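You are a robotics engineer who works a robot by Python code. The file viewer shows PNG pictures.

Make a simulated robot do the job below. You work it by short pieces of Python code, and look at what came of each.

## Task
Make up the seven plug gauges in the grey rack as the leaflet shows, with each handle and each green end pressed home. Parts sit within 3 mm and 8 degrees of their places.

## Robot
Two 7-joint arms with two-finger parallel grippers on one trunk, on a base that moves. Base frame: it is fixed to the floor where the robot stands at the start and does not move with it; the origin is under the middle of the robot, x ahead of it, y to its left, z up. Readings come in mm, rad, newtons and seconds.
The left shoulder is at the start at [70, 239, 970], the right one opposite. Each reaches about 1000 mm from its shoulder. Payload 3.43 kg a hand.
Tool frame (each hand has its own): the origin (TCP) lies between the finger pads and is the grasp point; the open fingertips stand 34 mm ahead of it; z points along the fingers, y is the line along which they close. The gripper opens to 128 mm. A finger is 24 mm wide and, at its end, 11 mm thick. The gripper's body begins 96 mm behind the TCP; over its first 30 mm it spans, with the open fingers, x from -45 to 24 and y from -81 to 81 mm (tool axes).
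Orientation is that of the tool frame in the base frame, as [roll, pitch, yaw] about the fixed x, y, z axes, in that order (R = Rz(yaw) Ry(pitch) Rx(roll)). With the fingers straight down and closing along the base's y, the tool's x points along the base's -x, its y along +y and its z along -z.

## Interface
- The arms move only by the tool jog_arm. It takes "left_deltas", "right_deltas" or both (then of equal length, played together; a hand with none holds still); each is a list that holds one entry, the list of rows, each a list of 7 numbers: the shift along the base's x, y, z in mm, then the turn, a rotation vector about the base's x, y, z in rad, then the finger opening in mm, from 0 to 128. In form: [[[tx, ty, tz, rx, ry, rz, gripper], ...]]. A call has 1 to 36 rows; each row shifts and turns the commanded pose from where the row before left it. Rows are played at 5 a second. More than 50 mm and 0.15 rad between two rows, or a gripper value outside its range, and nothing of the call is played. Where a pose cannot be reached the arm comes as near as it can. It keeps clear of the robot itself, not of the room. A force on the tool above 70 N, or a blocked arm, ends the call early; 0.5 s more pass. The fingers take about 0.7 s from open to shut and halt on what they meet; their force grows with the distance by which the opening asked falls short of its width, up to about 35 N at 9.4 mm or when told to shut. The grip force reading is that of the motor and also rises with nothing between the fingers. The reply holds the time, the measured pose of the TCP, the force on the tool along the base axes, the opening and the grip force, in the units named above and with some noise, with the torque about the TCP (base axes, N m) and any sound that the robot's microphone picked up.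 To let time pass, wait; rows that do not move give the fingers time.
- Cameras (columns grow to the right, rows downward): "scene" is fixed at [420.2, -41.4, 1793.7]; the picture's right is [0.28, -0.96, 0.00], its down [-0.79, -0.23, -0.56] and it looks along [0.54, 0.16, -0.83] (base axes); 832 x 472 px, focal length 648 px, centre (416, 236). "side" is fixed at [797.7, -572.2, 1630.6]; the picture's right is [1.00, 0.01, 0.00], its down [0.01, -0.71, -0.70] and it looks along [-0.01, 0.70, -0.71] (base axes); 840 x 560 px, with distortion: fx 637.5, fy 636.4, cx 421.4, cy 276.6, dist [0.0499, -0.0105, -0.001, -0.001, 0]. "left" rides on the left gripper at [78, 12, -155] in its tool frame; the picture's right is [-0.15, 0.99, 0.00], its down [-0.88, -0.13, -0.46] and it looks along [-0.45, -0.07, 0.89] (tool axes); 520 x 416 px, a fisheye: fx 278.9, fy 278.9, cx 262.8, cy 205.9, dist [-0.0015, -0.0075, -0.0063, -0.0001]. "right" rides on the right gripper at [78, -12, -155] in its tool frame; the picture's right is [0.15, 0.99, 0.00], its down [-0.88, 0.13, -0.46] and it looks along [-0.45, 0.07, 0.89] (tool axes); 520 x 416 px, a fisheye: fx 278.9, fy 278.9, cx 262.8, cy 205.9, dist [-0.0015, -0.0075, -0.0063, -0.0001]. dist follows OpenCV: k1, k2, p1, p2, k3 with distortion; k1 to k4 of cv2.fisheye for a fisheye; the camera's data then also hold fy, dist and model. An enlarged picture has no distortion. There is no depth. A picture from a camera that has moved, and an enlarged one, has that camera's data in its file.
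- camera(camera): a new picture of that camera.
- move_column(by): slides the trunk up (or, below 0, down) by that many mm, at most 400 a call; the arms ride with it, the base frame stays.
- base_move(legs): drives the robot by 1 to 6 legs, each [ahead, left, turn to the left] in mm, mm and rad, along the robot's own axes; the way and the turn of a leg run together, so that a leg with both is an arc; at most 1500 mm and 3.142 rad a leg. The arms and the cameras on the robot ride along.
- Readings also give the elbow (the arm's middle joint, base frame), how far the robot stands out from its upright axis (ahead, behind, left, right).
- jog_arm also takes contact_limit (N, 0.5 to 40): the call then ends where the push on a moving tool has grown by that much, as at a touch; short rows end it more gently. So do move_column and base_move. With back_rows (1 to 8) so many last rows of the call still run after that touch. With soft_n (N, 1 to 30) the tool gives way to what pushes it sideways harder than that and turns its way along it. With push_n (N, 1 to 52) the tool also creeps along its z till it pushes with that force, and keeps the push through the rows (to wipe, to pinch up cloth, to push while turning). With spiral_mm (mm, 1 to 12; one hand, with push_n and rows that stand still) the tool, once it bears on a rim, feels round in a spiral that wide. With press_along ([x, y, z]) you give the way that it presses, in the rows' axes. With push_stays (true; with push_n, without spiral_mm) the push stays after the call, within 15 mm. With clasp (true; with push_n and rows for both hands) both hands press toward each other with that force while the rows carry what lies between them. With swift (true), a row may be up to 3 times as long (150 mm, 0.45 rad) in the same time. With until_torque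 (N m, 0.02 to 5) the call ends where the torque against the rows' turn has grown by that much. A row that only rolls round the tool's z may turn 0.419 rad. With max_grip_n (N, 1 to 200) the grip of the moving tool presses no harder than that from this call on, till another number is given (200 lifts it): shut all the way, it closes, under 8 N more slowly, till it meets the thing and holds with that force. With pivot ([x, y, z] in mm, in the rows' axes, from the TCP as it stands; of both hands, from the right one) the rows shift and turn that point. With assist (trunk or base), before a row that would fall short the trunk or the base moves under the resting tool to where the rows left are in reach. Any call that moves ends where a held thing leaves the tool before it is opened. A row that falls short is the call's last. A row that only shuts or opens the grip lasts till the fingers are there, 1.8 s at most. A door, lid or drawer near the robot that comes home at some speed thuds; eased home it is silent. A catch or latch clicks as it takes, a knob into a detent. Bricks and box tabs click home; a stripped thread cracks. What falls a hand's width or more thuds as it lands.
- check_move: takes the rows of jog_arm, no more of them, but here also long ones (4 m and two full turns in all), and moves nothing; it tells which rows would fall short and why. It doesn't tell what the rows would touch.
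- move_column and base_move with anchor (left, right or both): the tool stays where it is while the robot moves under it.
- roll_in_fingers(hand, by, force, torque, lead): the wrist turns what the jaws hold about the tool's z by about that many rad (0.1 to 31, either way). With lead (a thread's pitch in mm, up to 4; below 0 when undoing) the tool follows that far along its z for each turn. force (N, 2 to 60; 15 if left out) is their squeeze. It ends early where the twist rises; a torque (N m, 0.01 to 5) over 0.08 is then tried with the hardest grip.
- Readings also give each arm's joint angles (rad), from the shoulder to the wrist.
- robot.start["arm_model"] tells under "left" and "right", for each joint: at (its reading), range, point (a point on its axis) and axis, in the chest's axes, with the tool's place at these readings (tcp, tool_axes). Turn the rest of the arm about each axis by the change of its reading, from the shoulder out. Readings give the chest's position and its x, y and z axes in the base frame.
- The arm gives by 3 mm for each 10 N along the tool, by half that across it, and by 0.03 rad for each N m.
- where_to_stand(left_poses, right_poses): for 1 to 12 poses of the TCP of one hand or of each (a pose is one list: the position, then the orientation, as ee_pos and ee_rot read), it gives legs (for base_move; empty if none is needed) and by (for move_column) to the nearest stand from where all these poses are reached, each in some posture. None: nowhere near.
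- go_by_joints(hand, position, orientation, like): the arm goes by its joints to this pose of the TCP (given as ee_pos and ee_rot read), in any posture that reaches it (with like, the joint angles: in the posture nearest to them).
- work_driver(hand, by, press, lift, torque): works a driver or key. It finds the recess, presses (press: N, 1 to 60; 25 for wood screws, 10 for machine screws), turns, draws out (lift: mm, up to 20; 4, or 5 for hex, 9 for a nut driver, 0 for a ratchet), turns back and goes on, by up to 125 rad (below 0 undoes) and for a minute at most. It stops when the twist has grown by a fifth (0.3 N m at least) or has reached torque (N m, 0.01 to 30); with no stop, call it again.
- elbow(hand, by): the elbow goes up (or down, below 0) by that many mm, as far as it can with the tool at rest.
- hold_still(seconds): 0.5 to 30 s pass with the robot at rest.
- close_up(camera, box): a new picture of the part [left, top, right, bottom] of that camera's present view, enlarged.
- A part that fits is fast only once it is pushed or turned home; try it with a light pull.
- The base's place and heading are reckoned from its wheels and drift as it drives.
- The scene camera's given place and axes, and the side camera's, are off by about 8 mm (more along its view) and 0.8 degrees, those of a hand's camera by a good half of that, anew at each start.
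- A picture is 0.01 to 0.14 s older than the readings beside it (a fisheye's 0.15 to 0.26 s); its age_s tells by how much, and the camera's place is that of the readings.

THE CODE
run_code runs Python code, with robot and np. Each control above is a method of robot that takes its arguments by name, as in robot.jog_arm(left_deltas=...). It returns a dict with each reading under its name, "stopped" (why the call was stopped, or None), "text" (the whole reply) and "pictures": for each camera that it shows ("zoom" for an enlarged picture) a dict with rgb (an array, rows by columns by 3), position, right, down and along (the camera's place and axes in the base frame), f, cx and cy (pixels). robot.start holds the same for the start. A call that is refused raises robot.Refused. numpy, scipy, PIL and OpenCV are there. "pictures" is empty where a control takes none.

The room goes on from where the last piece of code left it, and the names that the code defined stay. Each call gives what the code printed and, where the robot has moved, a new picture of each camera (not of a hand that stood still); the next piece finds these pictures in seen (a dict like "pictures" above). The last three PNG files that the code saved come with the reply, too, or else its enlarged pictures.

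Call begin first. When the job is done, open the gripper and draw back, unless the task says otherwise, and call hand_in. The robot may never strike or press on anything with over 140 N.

Request:
begin()

```text
The code runs in /workdir/runs/start0.
time: 0.0
left_ee_pos: [650.0, 258.1, 1125.3]
left_ee_rot: [3.141, -0.001, -3.14]
left_contact_force: [-0.2, 0.1, 0.0]
left_moment: [0.01, 0.01, 0.01]
left_opening: 127.9
left_grip_force: 0.1
left_joint angles: [2.231, 0.476, -1.703, 1.035, 2.002, -2.011, 0.618]
left_elbow: [383.2, 405.3, 1211.9]
right_ee_pos: [473.4, -218.3, 1112.1]
right_ee_rot: [3.141, -0.002, -3.141]
right_contact_force: [-0.1, -0.1, 0.4]
right_moment: [0.0, 0.0, 0.0]
right_opening: 128.0
right_grip_force: 0.1
right_joint angles: [2.234, 0.691, -1.424, 1.723, 2.215, -2.009, 1.22]
right_elbow: [343.2, -486.8, 1190.3]
trunk travel left (down, up): [-450.0, 490.0]
robot x, y, heading: [1.3, 0.5, 0.001]
stands out: [709.0, 299.0, 484.0, 565.0]
chest position: [5.3, 0.8, 969.0]
chest axes: [[1.0, 0.0, -0.004], [0.0, 1.0, 0.0001], [0.004, -0.0001, 1.0]]
at 0 s; pictures: scene, right, left, side
```

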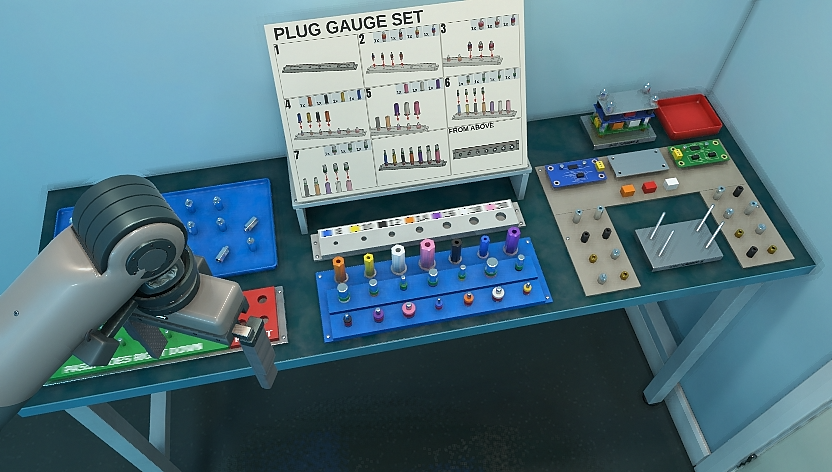

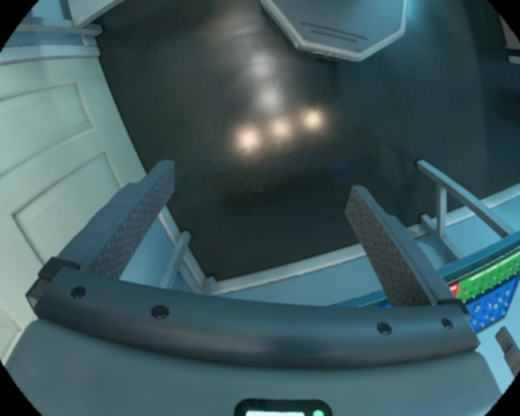

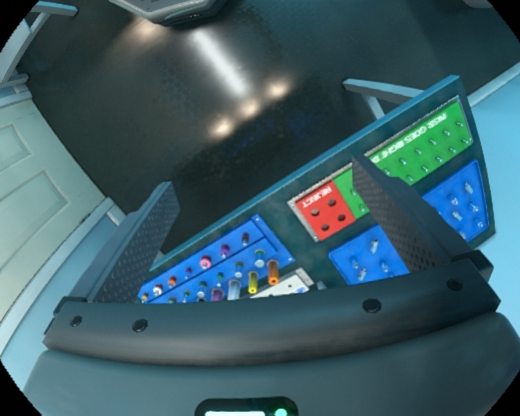

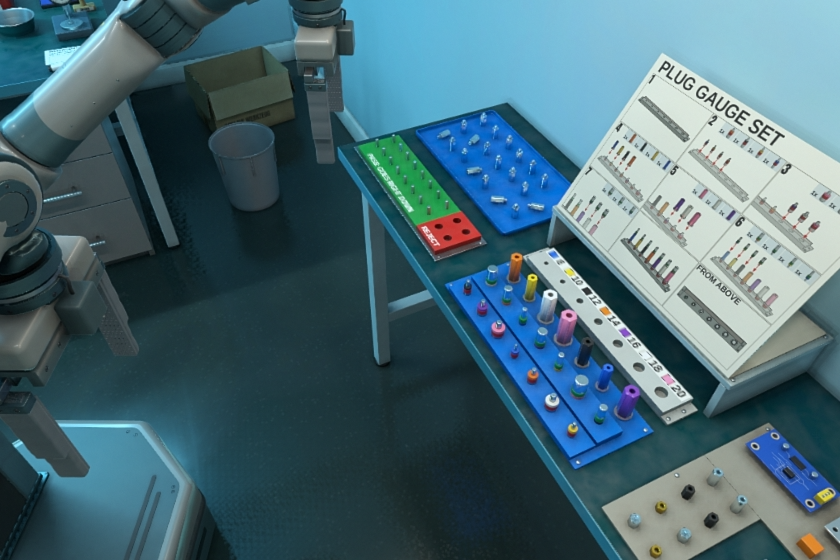

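```python
from PIL import Image
import cv2
def save(p,name):
    Image.fromarray(np.asarray(p['rgb']).astype(np.uint8)).save(name)
r=robot.close_up(camera='scene',box=[255,0,535,205]); save(r['pictures']['zoom'],'a.png'); print(r['text'], r['pictures']['zoom']['rgb'].shape)
r=robot.close_up(camera='scene',box=[300,190,560,350]); save(r['pictures']['zoom'],'b.png')
r=robot.close_up(camera='side',box=[430,230,710,480]); save(r['pictures']['zoom'],'c.png')
print(robot.start.keys())
print(robot.start['arm_model'])
```

```text
2.30 times; it has an f, cx and cy of its own (472, 832, 3)
dict_keys(['stopped', 'text', 'time', 'left_ee_pos', 'left_ee_rot', 'left_contact_force', 'left_moment', 'left_opening', 'left_grip_force', 'left_joint angles', 'left_elbow', 'right_ee_pos', 'right_ee_rot', 'right_contact_force', 'right_moment', 'right_opening', 'right_grip_force', 'right_joint angles', 'right_elbow', 'trunk travel left (down, up)', 'robot x, y, heading', 'stands out', 'chest position', 'chest axes', 'pictures', 'arm_model'])
{'left': {'at': [2.22983, 0.47595, -1.70309, 1.03515, 2.00207, -2.01027, 0.61837], 'range': [[-1.15192, 2.96706], [-0.40143, 2.56563], [-2.56563, 2.56563], [0.03491, 2.51327], [-2.86234, 2.86234], [-2.00713, 2.00713], [-3.00197, 3.00197]], 'point': [[66.1, 163.4, 0.6], [66.1, 239.6, 0.6], [156.1, 298.5, 70.9], [380.5, 407.1, 240.7], [472.0, 378.3, 299.5], [640.3, 258.4, 398.0], [640.7, 258.4, 343.0]], 'axis': [[0.0, -1.0, 0.0001], [-0.6156, 0.0001, 0.7881], [-0.7005, -0.4583, -0.5471], [0.5626, 0.1171, -0.8184], [-0.7352, 0.5237, -0.4304], [-0.5788, -0.8155, -0.0037], [-0.0067, 0.0002, 1.0]], 'slides': [False, False, False, False, False, False, False], 'tcp': [641.9, 258.4, 162.0], 'tool_axes': [[-1.0, -0.0012, -0.0067], [-0.0012, 1.0, -0.0002], [0.0067,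 -0.0002, -1.0]]}, 'right': {'at': [2.2342, 0.69132, -1.42349, 1.72316, 2.21552, -2.00957, 1.22068], 'range': [[-1.15192, 2.96706], [-0.40143, 2.56563], [-2.56563, 2.56563], [0.03491, 2.51327], [-2.86234, 2.86234], [-2.00713, 2.00713], [-3.00197, 3.00197]], 'point': [[66.1, -163.2, 0.7], [66.1, -239.3, 0.7], [143.9, -321.2, 62.0], [338.5, -487.5, 221.5], [393.2, -412.8, 285.4], [463.7, -218.2, 383.2], [464.1, -218.2, 328.2]], 'axis': [[0.0, -1.0, 0.0001], [0.6189, -0.0001, -0.7855], [0.6051, -0.6375, 0.4769], [-0.6857, -0.113, 0.719], [0.3079, 0.8501, 0.4273], [0.9392, -0.3432, 0.0059], [0.0065, 0.0004, -1.0]], 'slides': [False, False, False, False, False, False, False], 'tcp': [465.2, -218.1, 147.2], 'tool_axes': [[-1.0, 0.0002, -0.0065], [0.0002, 1.0, 0.0004], [0.0065, 0.0004, -1.0]]}}
at 0 s; pictures: a.png, b.png, c.png
```

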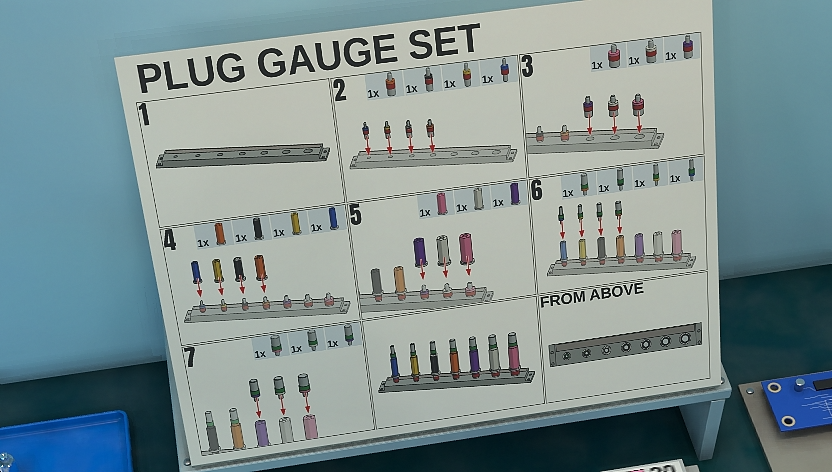

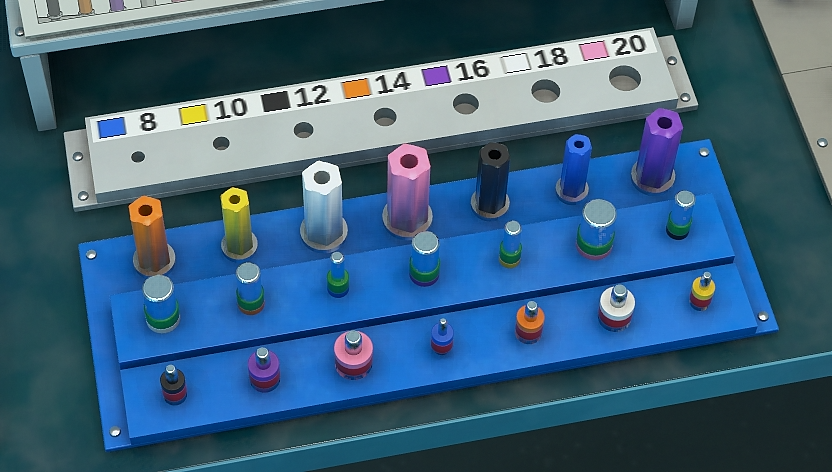

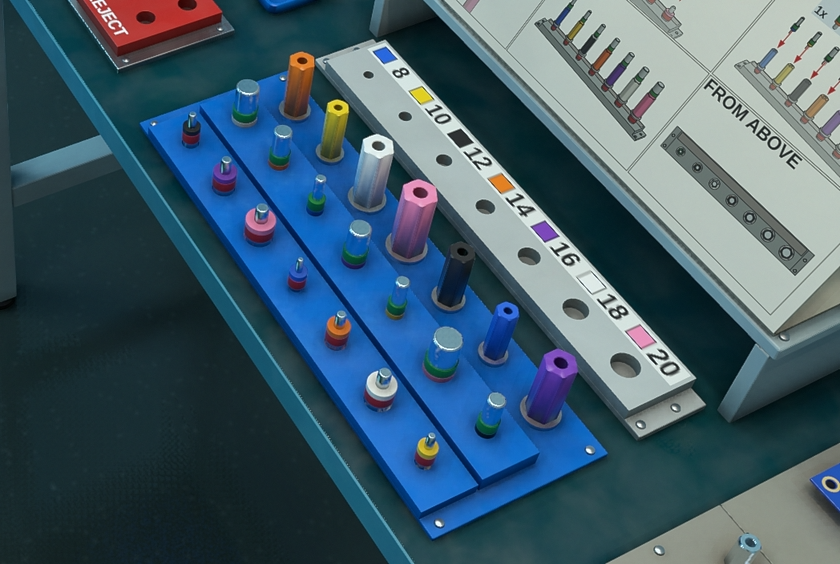

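```python
r=robot.close_up(camera='scene',box=[355,15,525,110]); save(r['pictures']['zoom'],'a.png')
r=robot.close_up(camera='scene',box=[275,75,445,170]); save(r['pictures']['zoom'],'b.png')
r=robot.close_up(camera='scene',box=[365,95,535,190]); save(r['pictures']['zoom'],'c.png')
```

```text
at 0 s; pictures: a.png, b.png, c.png
```

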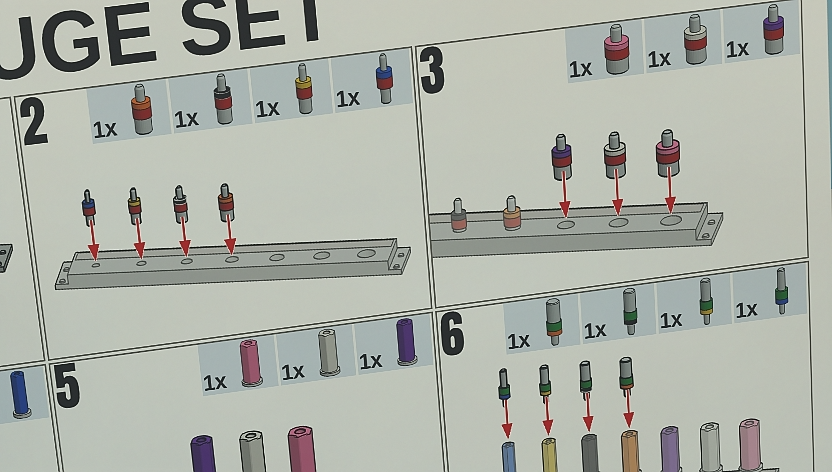

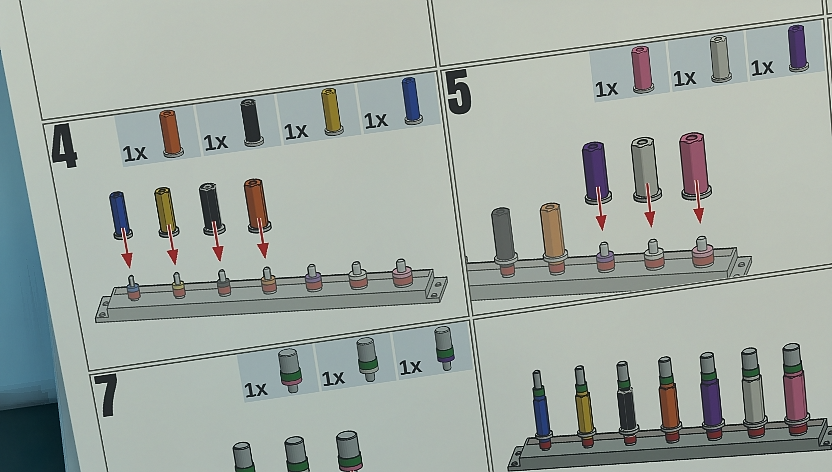

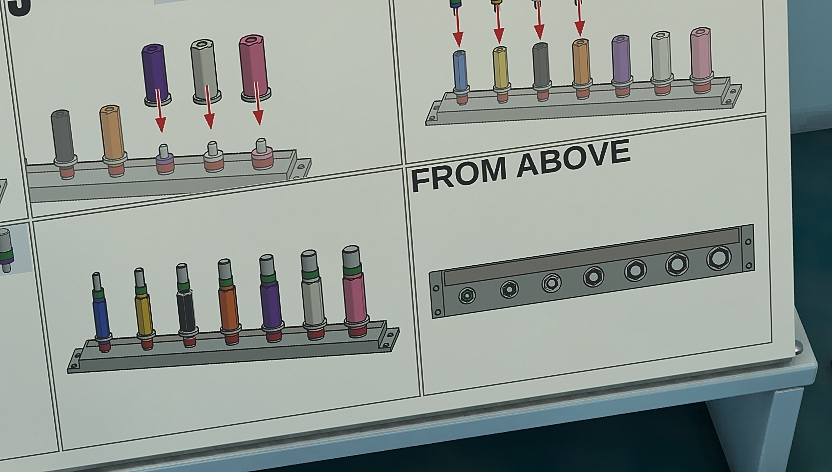

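```python
r=robot.close_up(camera='side',box=[600,215,760,360]); save(r['pictures']['zoom'],'a.png')
r=robot.close_up(camera='scene',box=[315,235,440,335]); save(r['pictures']['zoom'],'b.png')
r=robot.close_up(camera='scene',box=[425,215,550,315]); save(r['pictures']['zoom'],'c.png')
```

```text
at 0 s; pictures: a.png, b.png, c.png
```

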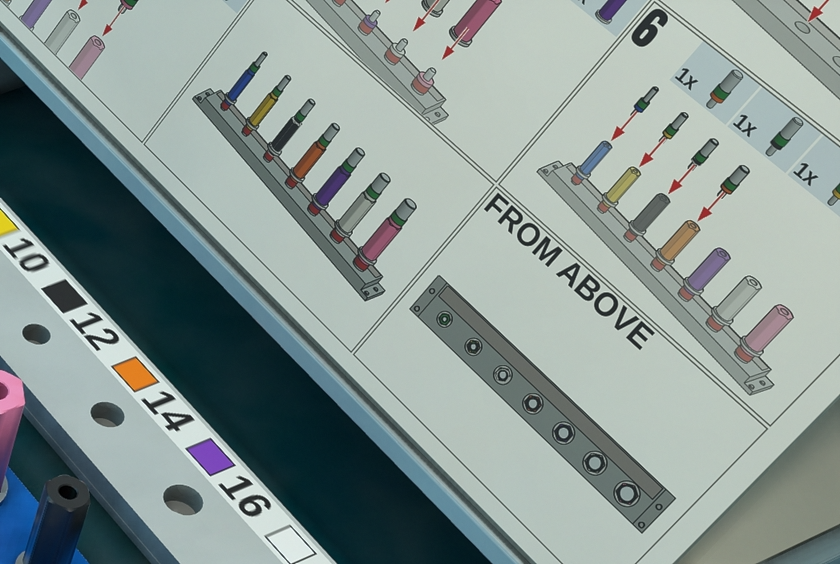

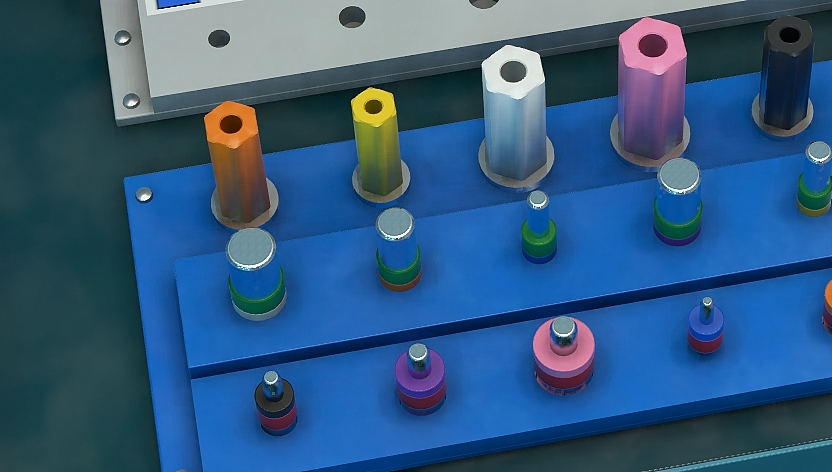

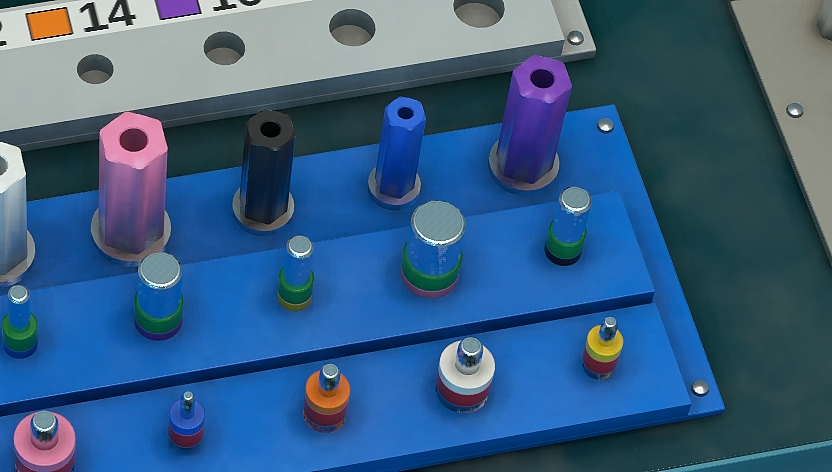

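```python
import json, pickle
np.set_printoptions(precision=2,suppress=True,linewidth=160)
P0=robot.start['pictures']
for k,p in P0.items():
    print(k,{a:(b if a!='rgb' else b.shape) for a,b in p.items()})
def ray(p,uv):
    u,v=uv
    f=p['f']; fy=p.get('fy',f) or f
    K=np.array([[f,0,p['cx']],[0,fy,p['cy']],[0,0,1.]])
    d=p.get('dist')
    if d is not None and np.any(np.array(d)!=0):
        pt=np.array([[[u,v]]],float)
        if 'fish' in str(p.get('model')):
            n=cv2.fisheye.undistortPoints(pt,K,np.array(d,float))[0,0]
        else:
            n=cv2.undistortPoints(pt,K,np.array(d,float))[0,0]
    else:
        n=[(u-p['cx'])/f,(v-p['cy'])/fy]
    D=np.array(p['right'])*n[0]+np.array(p['down'])*n[1]+np.array(p['along'])
    return np.array(p['position'],float),D/np.linalg.norm(D)
def tri(rays):
    A=np.zeros((3,3));b=np.zeros(3)
    for o,d in rays:
        M=np.eye(3)-np.outer(d,d);A+=M;b+=M@o
    X=np.linalg.solve(A,b)
    return X,[np.linalg.norm(np.cross(X-o,d)) for o,d in rays]
def onz(p,uv,z):
    o,d=ray(p,uv); return o+d*(z-o[2])/d[2]
zs=robot.close_up(camera='scene',box=[300,190,560,350])['pictures']['zoom']
zd=robot.close_up(camera='side',box=[430,230,710,480])['pictures']['zoom']
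print({a:(b if a!='rgb' else b.shape) for a,b in zs.items()})
pts={'h8':((138,157),(368,75)),'h10':((221,143),(405,116)),'h12':((303,130),(444,160)),'h14':((385,117),(485,206)),'h16':((466,103),(529,256)),'h18':((545,90),(576,309)),'h20':((625,77),(626,364)),
'Horange':((146,207),(301,60)),'Hyel':((235,195),(337,107)),'Hwhite':((321,177),(378,146)),'Hpink':((408,161),(420,192)),'Hblack':((494,154),(462,252)),'Hblue':((578,144),(507,311)),'Hpurple':((664,122),(561,362)),
'Gwhite':((158,287),(247,87)),'Gorange':((248,271),(282,131)),'Gblue':((337,257),(320,179)),'Gpurple':((425,242),(360,228)),'Gyel':((513,227),(402,282)),'Gpink':((599,212),(447,338)),'Gblack':((685,198),(496,399)),
'Rblack':((171,369),(192,116)),'Rpurple':((262,353),(225,160)),'Rpink':((353,337),(262,208)),'Rblue':((443,321),(300,260)),'Rorange':((532,305),(341,315)),'Rwhite':((620,290),(385,373)),'Ryel':((707,275),(431,437)),
's1':((91,254),(283,79)),'s2':((115,432),(153,124)),'s3':((704,152),(590,450)),'s4':((763,316),(439,524)),'r3':((672,61),(675,408)),'r4':((684,98),(640,425))}
T0={}
for k,(a,b) in pts.items():
    X,e=tri([ray(zs,a),ray(zd,b)]);T0[k]=X;print(k,X,np.round(e,1))
```

```text
scene {'position': array([ 420.2,  -41.4, 1793.7]), 'right': array([ 0.28, -0.96,  0.  ]), 'down': array([-0.79, -0.23, -0.56]), 'along': array([ 0.54,  0.16, -0.83]), 'f': 648.4, 'cx': 416.0, 'cy': 236.0, 'age_s': 0.122, 'rgb': (472, 832, 3)}
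right {'position': array([ 397.7, -230.3, 1268.7]), 'right': array([-0.15,  0.99,  0.  ]), 'down': array([0.88, 0.13, 0.45]), 'along': array([ 0.45,  0.07, -0.89]), 'f': 278.9, 'cx': 262.8, 'cy': 205.9, 'fy': 278.9, 'dist': array([-0.  , -0.01, -0.01, -0.  ]), 'model': 'fisheye', 'age_s': 0.254, 'rgb': (416, 520, 3)}
left {'position': array([ 573.1,  270.3, 1281.9]), 'right': array([0.14, 0.99, 0.  ]), 'down': array([ 0.88, -0.13,  0.45]), 'along': array([ 0.45, -0.07, -0.89]), 'f': 278.9, 'cx': 262.8, 'cy': 205.9, 'fy': 278.9, 'dist': array([-0.  , -0.01, -0.01, -0.  ]), 'model': 'fisheye', 'age_s': 0.246, 'rgb': (416, 520, 3)}
side {'position': array([ 797.7, -572.2, 1630.6]), 'right': array([1.  , 0.01, 0.  ]), 'down': array([ 0.01, -0.71, -0.7 ]), 'along': array([-0.01,  0.7 , -0.71]), 'f': 637.5, 'cx': 421.4, 'cy': 276.6, 'fy': 636.4, 'dist': array([ 0.05, -0.01, -0.  , -0.  ,  0.  ]), 'model': 'radial', 'age_s': 0.054, 'rgb': (560, 840, 3)}
{'position': array([ 420.2,  -41.4, 1793.7]), 'right': array([ 0.28, -0.96,  0.  ]), 'down': array([-0.79, -0.23, -0.56]), 'along': array([ 0.54,  0.16, -0.83]), 'f': 1912.8, 'cx': 374.7, 'cy': 135.7, 'age_s': 0.122, 'rgb': (472, 832, 3)}
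h8 [1020.47  290.14  793.64] [3.3 3.3]
h10 [1044.81  243.3   793.49] [2.9 2.9]
h12 [1069.18  196.64  792.36] [2.5 2.5]
h14 [1092.86  149.2   792.75] [2.2 2.2]
h16 [1117.6   102.14  791.89] [1.3 1.3]
h18 [1142.73   55.87  789.82] [0.8 0.8]
h20 [1166.53    8.36  790.74] [0.6 0.6]
Horange [957.32 256.16 843.72] [2. 2.]
Hyel [981.79 209.54 839.  ] [1.2 1.2]
Hwhite [1006.15  163.79  843.59] [1.8 1.8]
Hpink [1030.16  116.97  845.49] [1.6 1.6]
Hblack [1054.61   69.84  836.32] [0.9 0.9]
Hblue [1078.61   23.03  831.39] [0.3 0.3]
Hpurple [1103.19  -24.03  839.69] [0.1 0.1]
Gwhite [913.4  233.65 835.1 ] [2.4 2.4]
Gorange [937.46 186.96 834.9 ] [1.7 1.7]
Gblue [962.05 140.58 832.5 ] [1.5 1.5]
Gpurple [986.08  93.95 832.48] [1.3 1.3]
Gyel [1010.11   46.65  831.88] [0.5 0.5]
Gpink [1034.02    0.07  831.87] [0. 0.]
Gblack [1058.32  -47.    831.07] [0.2 0.2]
Rblack [869.96 210.99 825.52] [2.2 2.2]
Rpurple [893.26 164.35 826.37] [1.8 1.8]
Rpink [917.87 117.7  825.63] [1.6 1.6]
Rblue [942.01  70.77 824.77] [0.9 0.9]
Rorange [966.34  23.9  824.13] [0.2 0.2]
Rwhite [990.42 -22.91 823.8 ] [0.1 0.1]
Ryel [1014.48  -69.98  822.43] [0.8 0.8]
s1 [951.58 296.64 782.2 ] [3.2 3.2]
s2 [840.95 238.52 787.15] [2.8 2.8]
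s3 [1130.92  -52.17  778.55] [0.1 0.1]
s4 [1020.53 -108.88  781.89] [1. 1.]
r3 [1197.34  -18.19  777.58] [0.2 0.2]
r4 [1170.02  -31.67  777.3 ] [0. 0.]
at 0 s; pictures: 011_zoom.png, 012_zoom.png
```

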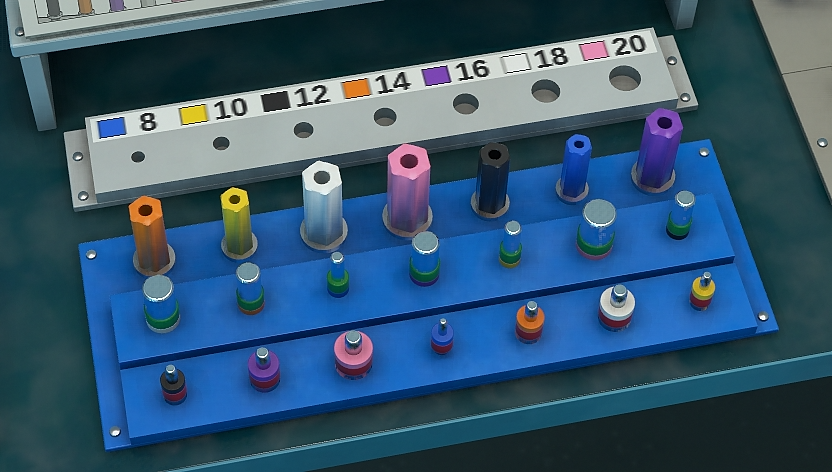

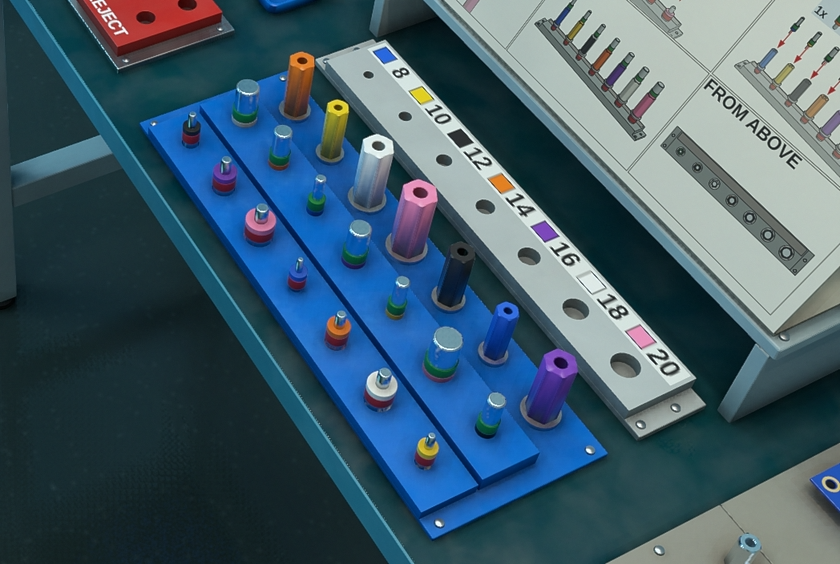

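```python
th0=np.arctan2(146.06,281.8); print(th0)
n0=np.array([np.cos(th0),np.sin(th0),0]); l0=np.array([-np.sin(th0),np.cos(th0),0])
def W(X): 
    d=np.array(X)-T0['h14']; return np.array([d@n0,d@l0,X[2]])
S=P0['scene'];D=P0['side']
for nm,uv,z in [('skirt',(700,470),0),('skirt2',(640,345),0),('legR',(652,402),0),('edgeL',(20,410),775),('edgeR',(815,262),775),('edgeM',(420,338),775)]:
    X=onz(S,uv,z);print(nm,X,W(X))
for nm,a,b in [('leafTL',(264,25),(662,54)),('leafBL',(296,203),(556,207)),('leafBR',(526,165),(731,378)),('standfootR',(523,199),(710,416)),('standfootL',(303,234),(551,246))]:
    X,e=tri([ray(S,a),ray(D,b)]);print(nm,X,W(X),e)
for k in T0: print(k,W(T0[k]))
print(W([0,0,0]),W(S['position']),W(D['position']))
print(W(onz(P0['right'],(100,60),0)),W(onz(P0['right'],(150,180),0)),W(onz(P0['right'],(210,278),0)))
print(onz(P0['right'],(340,58),250),onz(P0['right'],(400,32),250),onz(P0['right'],(300,48),250))
```

```text
0.47818875915550274
skirt [1077.64 -643.78    0.  ] [-378.42 -697.02    0.  ]
skirt2 [1402.17 -454.6     0.  ] [  -3.24 -678.4     0.  ]
legR [1232.87 -504.1     0.  ] [-176.33 -644.45    0.  ]
edgeL [582.63 669.44 775.  ] [-213.6   696.68  775.  ]
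edgeR [1238.11 -571.06  775.  ] [-202.49 -706.31  775.  ]
edgeM [884.9   87.66 775.  ] [-212.95   41.06  775.  ]
leafTL [1179.38  433.42 1132.52] [ 207.61  212.53 1132.52] [np.float64(4.107907098386133), np.float64(4.107907098385976)]
leafBL [1037.88  364.33  868.16] [ 50.18 216.3  868.16] [np.float64(3.7662934818921303), np.float64(3.766293481892522)]
leafBR [1241.24  -15.87  863.  ] [  55.77 -214.84  863.  ] [np.float64(0.29437720771163195), np.float64(0.29437720771147624)]
standfootR [1235.8   -23.59  771.83] [  47.39 -219.18  771.83] [np.float64(2.009857882336545), np.float64(2.0098578823365627)]
standfootL [1043.28  369.51  762.89] [ 57.36 218.42 762.89] [np.float64(5.310327771033941), np.float64(5.310327771033701)]
h8 [  0.58 158.44 793.64]
h10 [  0.64 105.66 793.49]
h12 [  0.81  53.02 792.36]
h14 [  0.     0.   792.75]
h16 [  0.31 -53.16 791.89]
h18 [   1.32 -105.8   789.82]
h20 [   0.59 -158.94  790.74]
Horange [-71.12 157.33 843.72]
Hyel [-70.84 104.69 839.  ]
Hwhite [-70.27  52.86 843.59]
Hpink [-70.5    0.24 845.49]
Hblack [-70.48 -52.85 836.32]
Hblue [ -70.72 -105.46  831.39]
Hpurple [ -70.54 -158.55  839.69]
Gwhite [-120.47  157.57  835.1 ]
Gorange [-120.6   105.04  834.9 ]
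Gblue [-120.11   52.55  832.5 ]
Gpurple [-120.23    0.08  832.48]
Gyel [-120.66  -52.97  831.88]
Gpink [-120.87 -105.32  831.87]
Gblack [-120.96 -158.3   831.07]
Rblack [-169.46  157.43  825.52]
Rpurple [-170.24  105.3   826.37]
Rpink [-169.86   52.57  825.63]
Rblue [-170.02   -0.21  824.77]
Rorange [-169.99  -53.02  824.13]
Rwhite [-170.15 -105.66  823.8 ]
Ryel [-170.45 -158.52  822.43]
s1 [-57.58 195.91 782.2 ]
s2 [-182.55  195.23  787.15]
s3 [ -58.87 -196.3   778.55]
s4 [-182.98 -195.85  781.89]
r3 [  15.73 -196.69  777.58]
r4 [ -14.72 -196.09  777.3 ]
[-1038.93   370.44     0.  ] [-684.92  140.32 1793.7 ] [-594.02 -504.65 1630.6 ]
[-1194.32  -714.38     0.  ] [-512.78 -724.14    0.  ] [ 180.45 -688.43    0.  ]
[281.03  34.37 250.  ] [107.39 251.16 250.  ] [ 276.38 -114.07  250.  ]
at 0 s; pictures: none, as the robot has not moved
```

```python
import time
from scipy.spatial.transform import Rotation as Rot
from scipy.optimize import least_squares
AM=robot.start['arm_model']
def fk(hand,q):
    m=AM[hand]; pts=np.array(m['point'],float); ax=np.array(m['axis'],float); tcp=np.array(m['tcp'],float); Rt=np.array(m['tool_axes'],float).T
    for i in range(7):
        Rr=Rot.from_rotvec(ax[i]/np.linalg.norm(ax[i])*(q[i]-m['at'][i])).as_matrix()
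        pts[i+1:]=(pts[i+1:]-pts[i])@Rr.T+pts[i]; ax[i+1:]=ax[i+1:]@Rr.T
        tcp=Rr@(tcp-pts[i])+pts[i]; Rt=Rr@Rt
    return tcp,Rt,pts
print(fk('right',np.zeros(7)))
for q in ([-0.6,0.3,0,2.1,0,-1.4,0],[-0.6,0.3,0,2.1,0,1.4,0],[-0.5,0.3,0,1.9,1.57,1.4,0]):
    t,R_,p=fk('right',q); print(q,t,R_,p[3],p[5])
```

```text
(array([   69.89,  -239.46, -1000.21]), array([[-1.,  0.,  0.],
       [ 0.,  1., -0.],
       [-0., -0., -1.]]), array([[  66.1 , -163.2 ,    0.7 ],
       [  66.09, -239.3 ,    0.71],
       [  66.59, -239.27, -127.81],
       [ 100.39, -239.33, -427.51],
       [  68.14, -239.33, -535.29],
       [  69.05, -239.38, -764.21],
       [  69.26, -239.44, -819.21]]))
[-0.6, 0.3, 0, 2.1, 0, -1.4, 0] [ 222.36 -377.47 -644.6 ] [[-0.98 -0.17  0.12]
 [-0.19  0.96 -0.23]
 [-0.08 -0.24 -0.97]] [-136.65 -365.91 -356.24] [ 193.43 -324.07 -416.54]
[-0.6, 0.3, 0, 2.1, 0, 1.4, 0] [ 243.55 -258.78 -195.35] [[ 0.96 -0.17  0.21]
 [ 0.1   0.96  0.28]
 [-0.25 -0.24  0.94]] [-136.65 -365.91 -356.24] [ 193.43 -324.07 -416.54]
[-0.5, 0.3, 0, 1.9, 1.57, 1.4, 0] [ 296.91 -561.18 -412.46] [[ 0.94  0.15  0.31]
 [ 0.26  0.28 -0.93]
 [-0.22  0.95  0.23]] [-100.   -365.91 -374.7 ] [ 224.81 -342.9  -465.86]
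at 0 s; pictures: none, as the robot has not moved
```

```python
r=robot.move_column(by=150); print(r['text'])
qp=[-0.6,0.25,0,2.15,0,-1.45,0]
t,R_,p=fk('right',qp)
ch=np.array(r['chest position'])
pos=(ch+t); print(pos,Rot.from_matrix(R_).as_euler('xyz'))
try:
    r=robot.go_by_joints(hand='right',position=pos.tolist(),orientation=Rot.from_matrix(R_).as_euler('xyz').tolist(),like=qp); print(r['text'])
except robot.Refused as e: print('refused',e)
```

```text
time: 2.4
left_ee_pos: [651.5, 258.6, 1275.3]
left_ee_rot: [3.141, -0.003, -3.14]
left_contact_force: [-0.4, 0.6, -0.4]
left_moment: [0.0, 0.01, 0.0]
left_opening: 127.9
left_grip_force: 0.1
left_joint angles: [2.229, 0.478, -1.702, 1.04, 2.002, -2.011, 0.621]
left_elbow: [386.2, 406.2, 1356.7]
right_ee_pos: [475.4, -219.4, 1261.9]
right_ee_rot: [3.141, -0.004, -3.141]
right_contact_force: [0.5, -0.3, -0.5]
right_moment: [-0.02, 0.0, 0.01]
right_opening: 128.0
right_grip_force: 0.0
right_joint angles: [2.234, 0.693, -1.424, 1.723, 2.217, -2.011, 1.22]
right_elbow: [345.9, -488.5, 1341.3]
trunk travel left (down, up): [-600.0, 340.0]
robot x, y, heading: [1.3, 0.5, 0.001]
stands out: [710.0, 299.0, 485.0, 565.0]
chest position: [4.5, -0.2, 1119.7]
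chest axes: [[1.0, 0.0, -0.0043], [0.0, 1.0, 0.0002], [0.0043, -0.0002, 1.0]]
[ 225.37 -351.44  486.2 ] [-2.93  0.09 -2.98]
time: 10.9
left_ee_pos: [651.5, 258.2, 1276.2]
left_ee_rot: [3.141, -0.001, -3.14]
left_contact_force: [0.0, -1.4, 0.4]
left_moment: [0.01, 0.02, -0.01]
left_opening: 127.9
left_grip_force: 0.0
left_joint angles: [2.227, 0.473, -1.705, 1.026, 2.0, -2.011, 0.613]
left_elbow: [387.2, 405.1, 1357.9]
right_ee_pos: [225.2, -350.9, 485.6]
right_ee_rot: [-2.933, 0.086, -2.978]
right_contact_force: [0.8, 0.4, 0.3]
right_moment: [0.0, -0.02, -0.02]
right_opening: 128.0
right_grip_force: 0.0
right_joint angles: [-0.599, 0.26, -0.007, 2.154, 0.0, -1.45, 0.01]
right_elbow: [-136.5, -346.9, 757.4]
trunk travel left (down, up): [-600.0, 340.0]
robot x, y, heading: [1.3, 0.5, 0.001]
stands out: [709.0, 299.0, 483.0, 433.0]
chest position: [2.0, 1.1, 1119.3]
chest axes: [[1.0, 0.0, -0.0022], [0.0, 1.0, -0.0001], [0.0022, 0.0001, 1.0]]
at 11 s; pictures: scene, right, left, side
```

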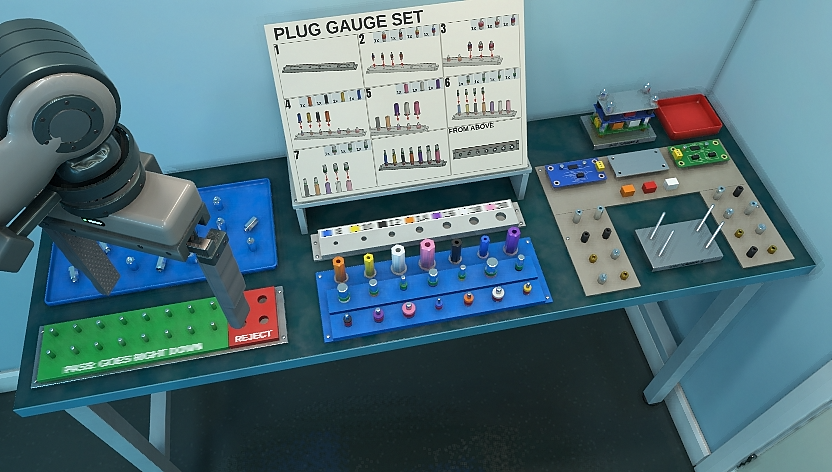

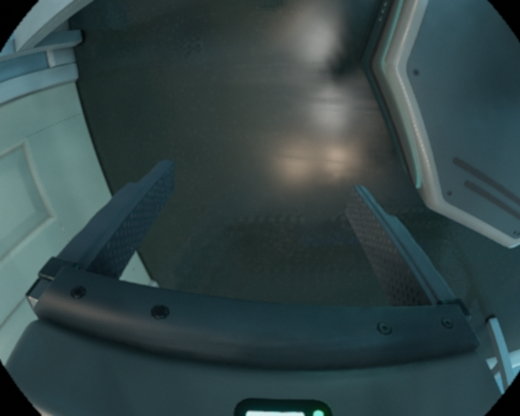

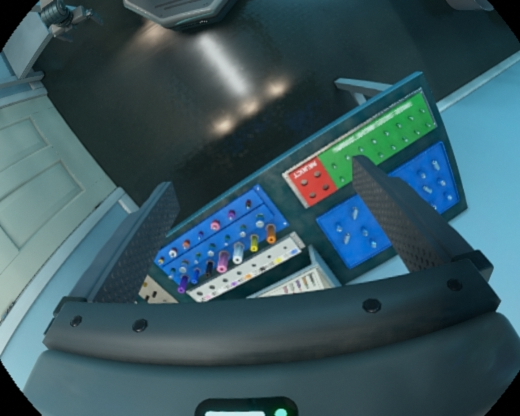

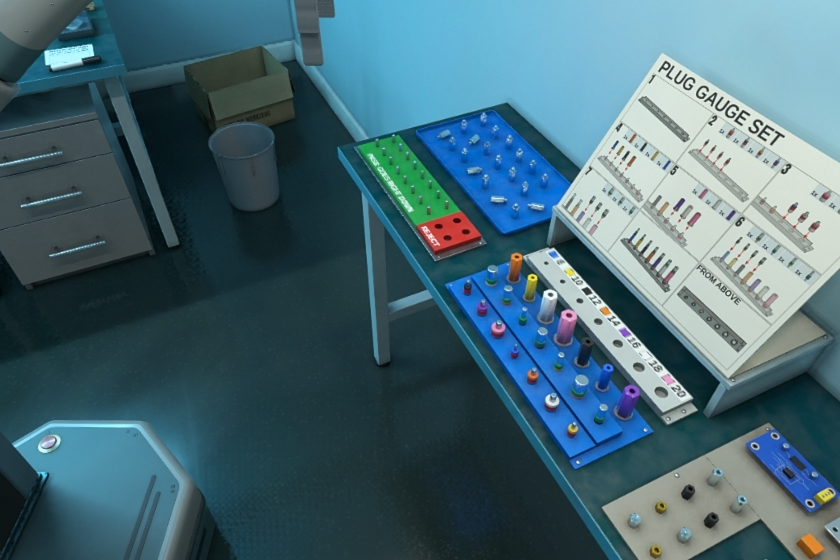

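```python
r=robot.base_move(legs=[[0,0,float(th0)],[200,-450,0],[229,0,0]]); print(r['text'])
```

```text
time: 16.9
left_ee_pos: [1049.0, 330.5, 1273.0]
left_ee_rot: [3.141, -0.004, -2.661]
left_contact_force: [0.5, -0.3, 1.2]
left_moment: [0.03, 0.0, -0.02]
left_opening: 127.9
left_grip_force: 0.2
left_joint angles: [2.225, 0.471, -1.705, 1.025, 2.0, -2.011, 0.613]
left_elbow: [745.6, 337.2, 1358.0]
right_ee_pos: [953.3, -407.8, 485.4]
right_ee_rot: [-2.931, 0.083, -2.497]
right_contact_force: [0.0, 0.7, 0.6]
right_moment: [-0.03, 0.02, -0.03]
right_opening: 128.0
right_grip_force: 0.1
right_joint angles: [-0.597, 0.26, -0.009, 2.154, 0.0, -1.452, 0.01]
right_elbow: [631.3, -574.1, 757.9]
trunk travel left (down, up): [-600.0, 340.0]
robot x, y, heading: [591.3, -198.9, 0.482]
stands out: [711.0, 299.0, 482.0, 433.0]
chest position: [592.4, -198.9, 1119.0]
chest axes: [[0.8868, 0.4622, -0.003], [-0.4622, 0.8868, -0.0001], [0.0026, 0.0014, 1.0]]
at 17 s; pictures: scene, right, left, side
```

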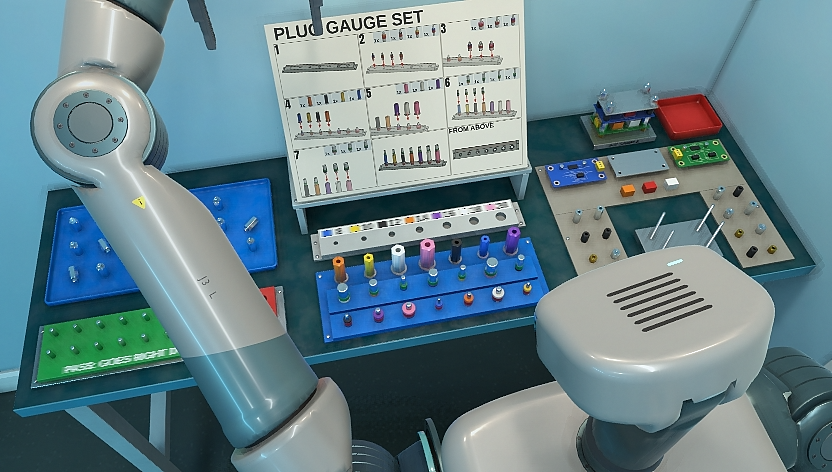

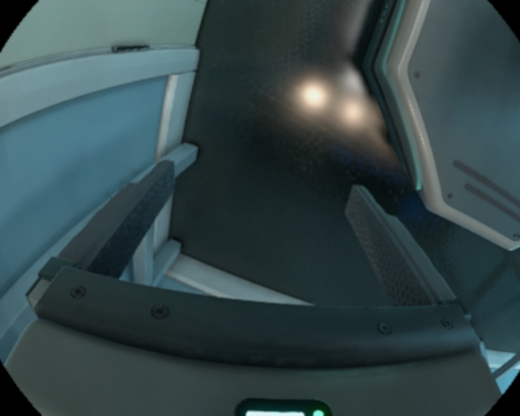

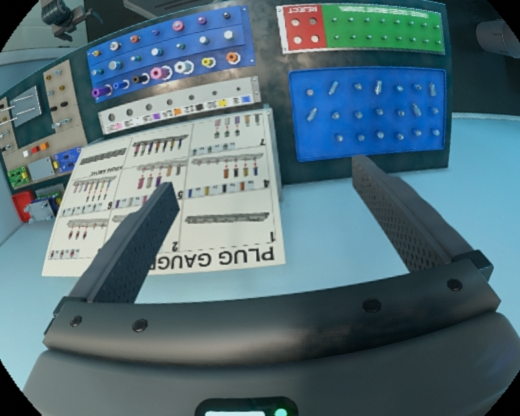

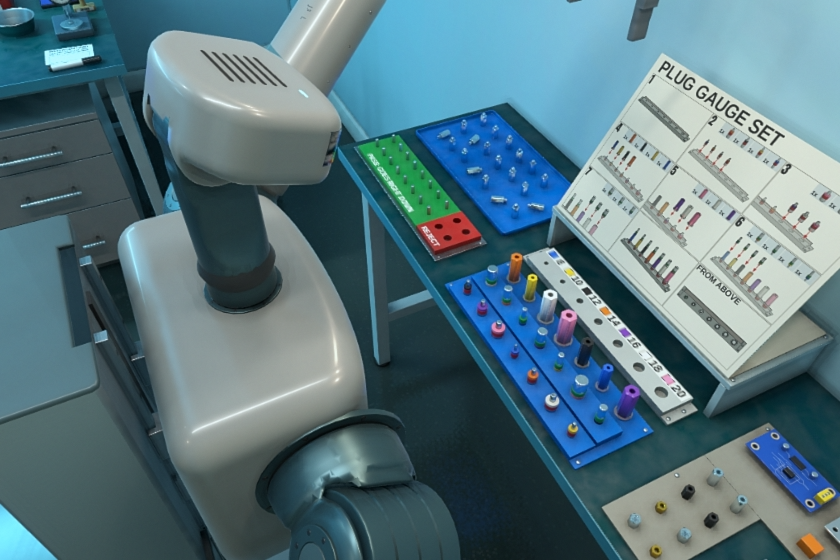

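```python
O0=np.array([T0['h14'][0],T0['h14'][1],0.])
RW=np.array([n0,l0,[0,0,1.]]).T   # work->base
def w2b(w): return O0+RW@np.array(w,float)
def b2w(b): return RW.T@(np.array(b,float)-O0)
def Rdown(yaw=0,pitch=0,roll=0):
    # fingers down, tool x toward the robot; extra turns about work axes
    R0=np.array([[-1,0,0],[0,1,0],[0,0,-1.]])
    return RW@Rot.from_euler('xyz',[roll,pitch,yaw]).as_matrix()@R0
ST={'r':r,'grip':128}
def pose(r=None):
    r=r or ST['r']
    return np.array(r['left_ee_pos'],float),Rot.from_euler('xyz',r['left_ee_rot']).as_matrix()
def brief(r,tag=''):
    p,R_=pose(r)
    e=RW.T@Rot.from_matrix(R_@Rdown().T).as_rotvec()
    print(tag,'w',b2w(p),'rot(deg)',np.degrees(e),'F',RW.T@np.array(r['left_contact_force']),'M',RW.T@np.array(r['left_moment']),'open',r['left_opening'],'gf',r['left_grip_force'],'stop',r['stopped'])
def jog(rows,**kw):
    r=robot.jog_arm(left_deltas=[[list(map(float,x)) for x in rows]],**kw)
    ST['r']=r; ST['grip']=float(rows[-1][6]); return r
def rows_to(w,R_=None,grip=None,step=30,astep=0.1):
    p,Rc=pose()
    R_=Rdown() if R_ is None else R_
    d=w2b(w)-p; rv=Rot.from_matrix(R_@Rc.T).as_rotvec()
    n=int(max(1,np.ceil(np.linalg.norm(d)/step),np.ceil(np.linalg.norm(rv)/astep)))
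    g=ST['grip'] if grip is None else grip
    return [list(d/n)+list(rv/n)+[g] for i in range(n)]
rows=rows_to([-60,0,1010])
print(robot.check_move(left_deltas=[[list(map(float,x)) for x in rows]])['text'])
r=jog(rows); print(r['text']); brief(r)
```

```text
every row is in reach
time: 20.5
left_ee_pos: [1037.9, 118.0, 1014.0]
left_ee_rot: [-3.141, -0.001, -2.66]
left_contact_force: [0.5, 1.3, 0.0]
left_moment: [0.02, 0.02, -0.01]
left_opening: 127.9
left_grip_force: 0.1
left_joint angles: [2.063, 0.433, -1.869, 1.85, 1.983, -1.384, 1.312]
left_elbow: [790.5, 344.9, 1299.8]
right_ee_pos: [952.8, -408.3, 485.5]
right_ee_rot: [-2.933, 0.086, -2.496]
right_contact_force: [0.9, 0.5, -0.6]
right_moment: [-0.02, 0.02, 0.0]
right_opening: 128.0
right_grip_force: 0.1
right_joint angles: [-0.597, 0.26, -0.009, 2.155, 0.0, -1.454, 0.01]
right_elbow: [628.9, -574.7, 757.0]
left joints allow a turn about the tool's z of: [4.363, -2.094]
trunk travel left (down, up): [-600.0, 340.0]
robot x, y, heading: [591.3, -198.9, 0.482]
stands out: [593.0, 299.0, 464.0, 433.0]
chest position: [591.6, -201.0, 1118.0]
chest axes: [[0.8868, 0.4622, -0.0021], [-0.4622, 0.8868, 0.0003], [0.002, 0.0007, 1.0]]
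 w [ -63.15   -2.41 1014.  ] rot(deg) [-0.03  0.06  0.2 ] F [1.04 0.92 0.  ] M [ 0.03  0.01 -0.01] open 127.9 gf 0.1 stop None
at 21 s; pictures: scene, left, side
```

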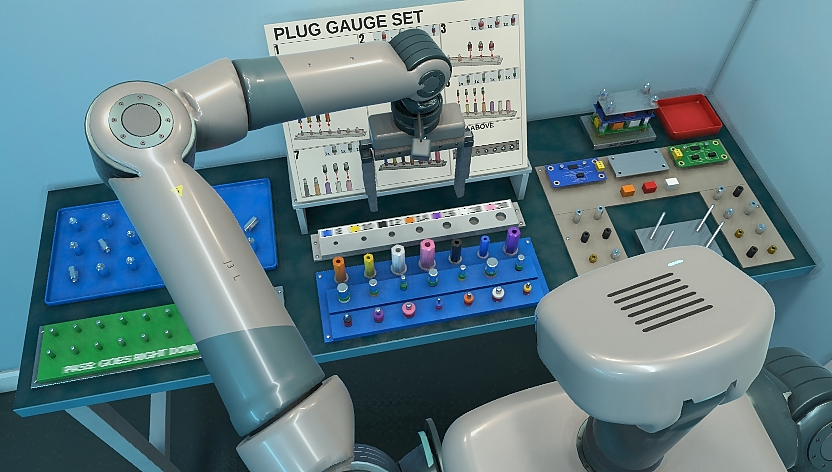

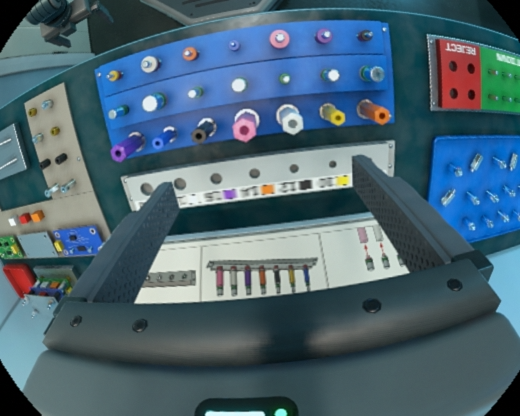

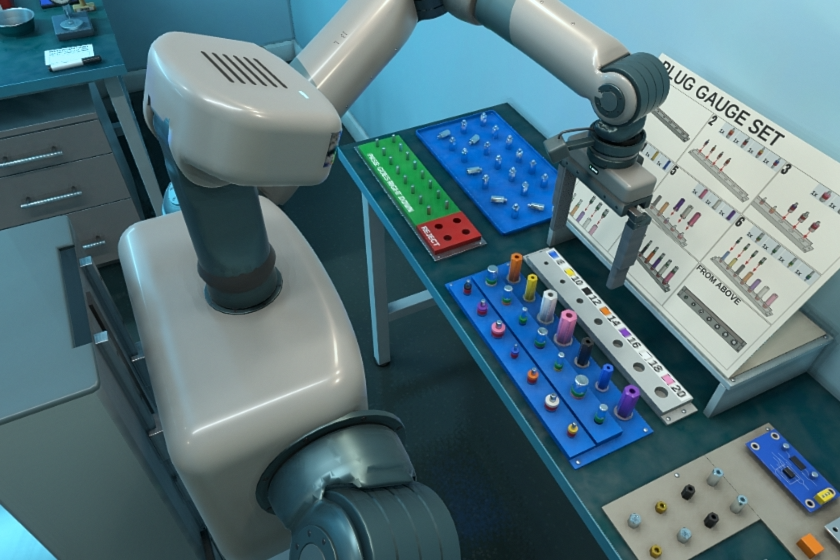

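```python
for i in range(3):
    r=robot.hold_still(seconds=0.5); ST['r']=r; brief(r)
for i in range(3):
    r=jog(rows_to([-60,0,1010])); brief(r,'corr')
r=robot.close_up(camera='left',box=[200,20,400,180]); z1=r['pictures']['zoom']; save(z1,'a.png'); print(r['text'],{a:(b if a!='rgb' else b.shape) for a,b in z1.items()})
r=robot.close_up(camera='left',box=[190,235,330,310]); z2=r['pictures']['zoom']; save(z2,'b.png')
print(r.keys())
```

```text
w [ -63.24   -2.36 1014.2 ] rot(deg) [-0.03  0.06  0.2 ] F [0.56 1.29 0.2 ] M [ 0.01 -0.   -0.04] open 127.9 gf 0.0 stop None
 w [ -63.24   -2.36 1014.2 ] rot(deg) [-0.03  0.06  0.2 ] F [-0.27 -0.31  0.  ] M [-0.04 -0.04  0.  ] open 127.9 gf 0.1 stop None
 w [ -63.24   -2.36 1014.1 ] rot(deg) [-0.03  0.06  0.2 ] F [-1.39 -0.07 -0.1 ] M [0.04 0.   0.01] open 127.9 gf 0.0 stop None
corr w [ -58.87    0.21 1010.3 ] rot(deg) [-0.03 -0.11 -0.09] F [ 0.54 -0.05 -0.9 ] M [ 0.02 -0.02  0.01] open 127.9 gf 0.0 stop None
corr w [ -60.74    0.51 1008.9 ] rot(deg) [-0.03 -0.11 -0.09] F [ 0.76  0.17 -0.5 ] M [-0.02  0.    0.  ] open 127.9 gf 0.0 stop None
corr w [ -60.84    0.11 1009.9 ] rot(deg) [-0.03 -0.11 -0.09] F [ 0.93 -0.37  0.6 ] M [ 0.02 -0.01 -0.06] open 127.9 gf 0.2 stop None
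2.01 times; it has an f, cx and cy of its own {'position': array([ 964. ,   96.6, 1164.7]), 'right': array([-0.32,  0.95, -0.  ]), 'down': array([0.84, 0.29, 0.46]), 'along': array([ 0.43,  0.15, -0.89]), 'f': 560.7, 'cx': 152.7, 'cy': 534.7, 'age_s': 0.244, 'rgb': (520, 520, 3)}
dict_keys(['stopped', 'text', '3.46 times; it has an f, cx and cy of its own', 'pictures'])
at 24 s; pictures: scene, left, side, a.png, b.png
```

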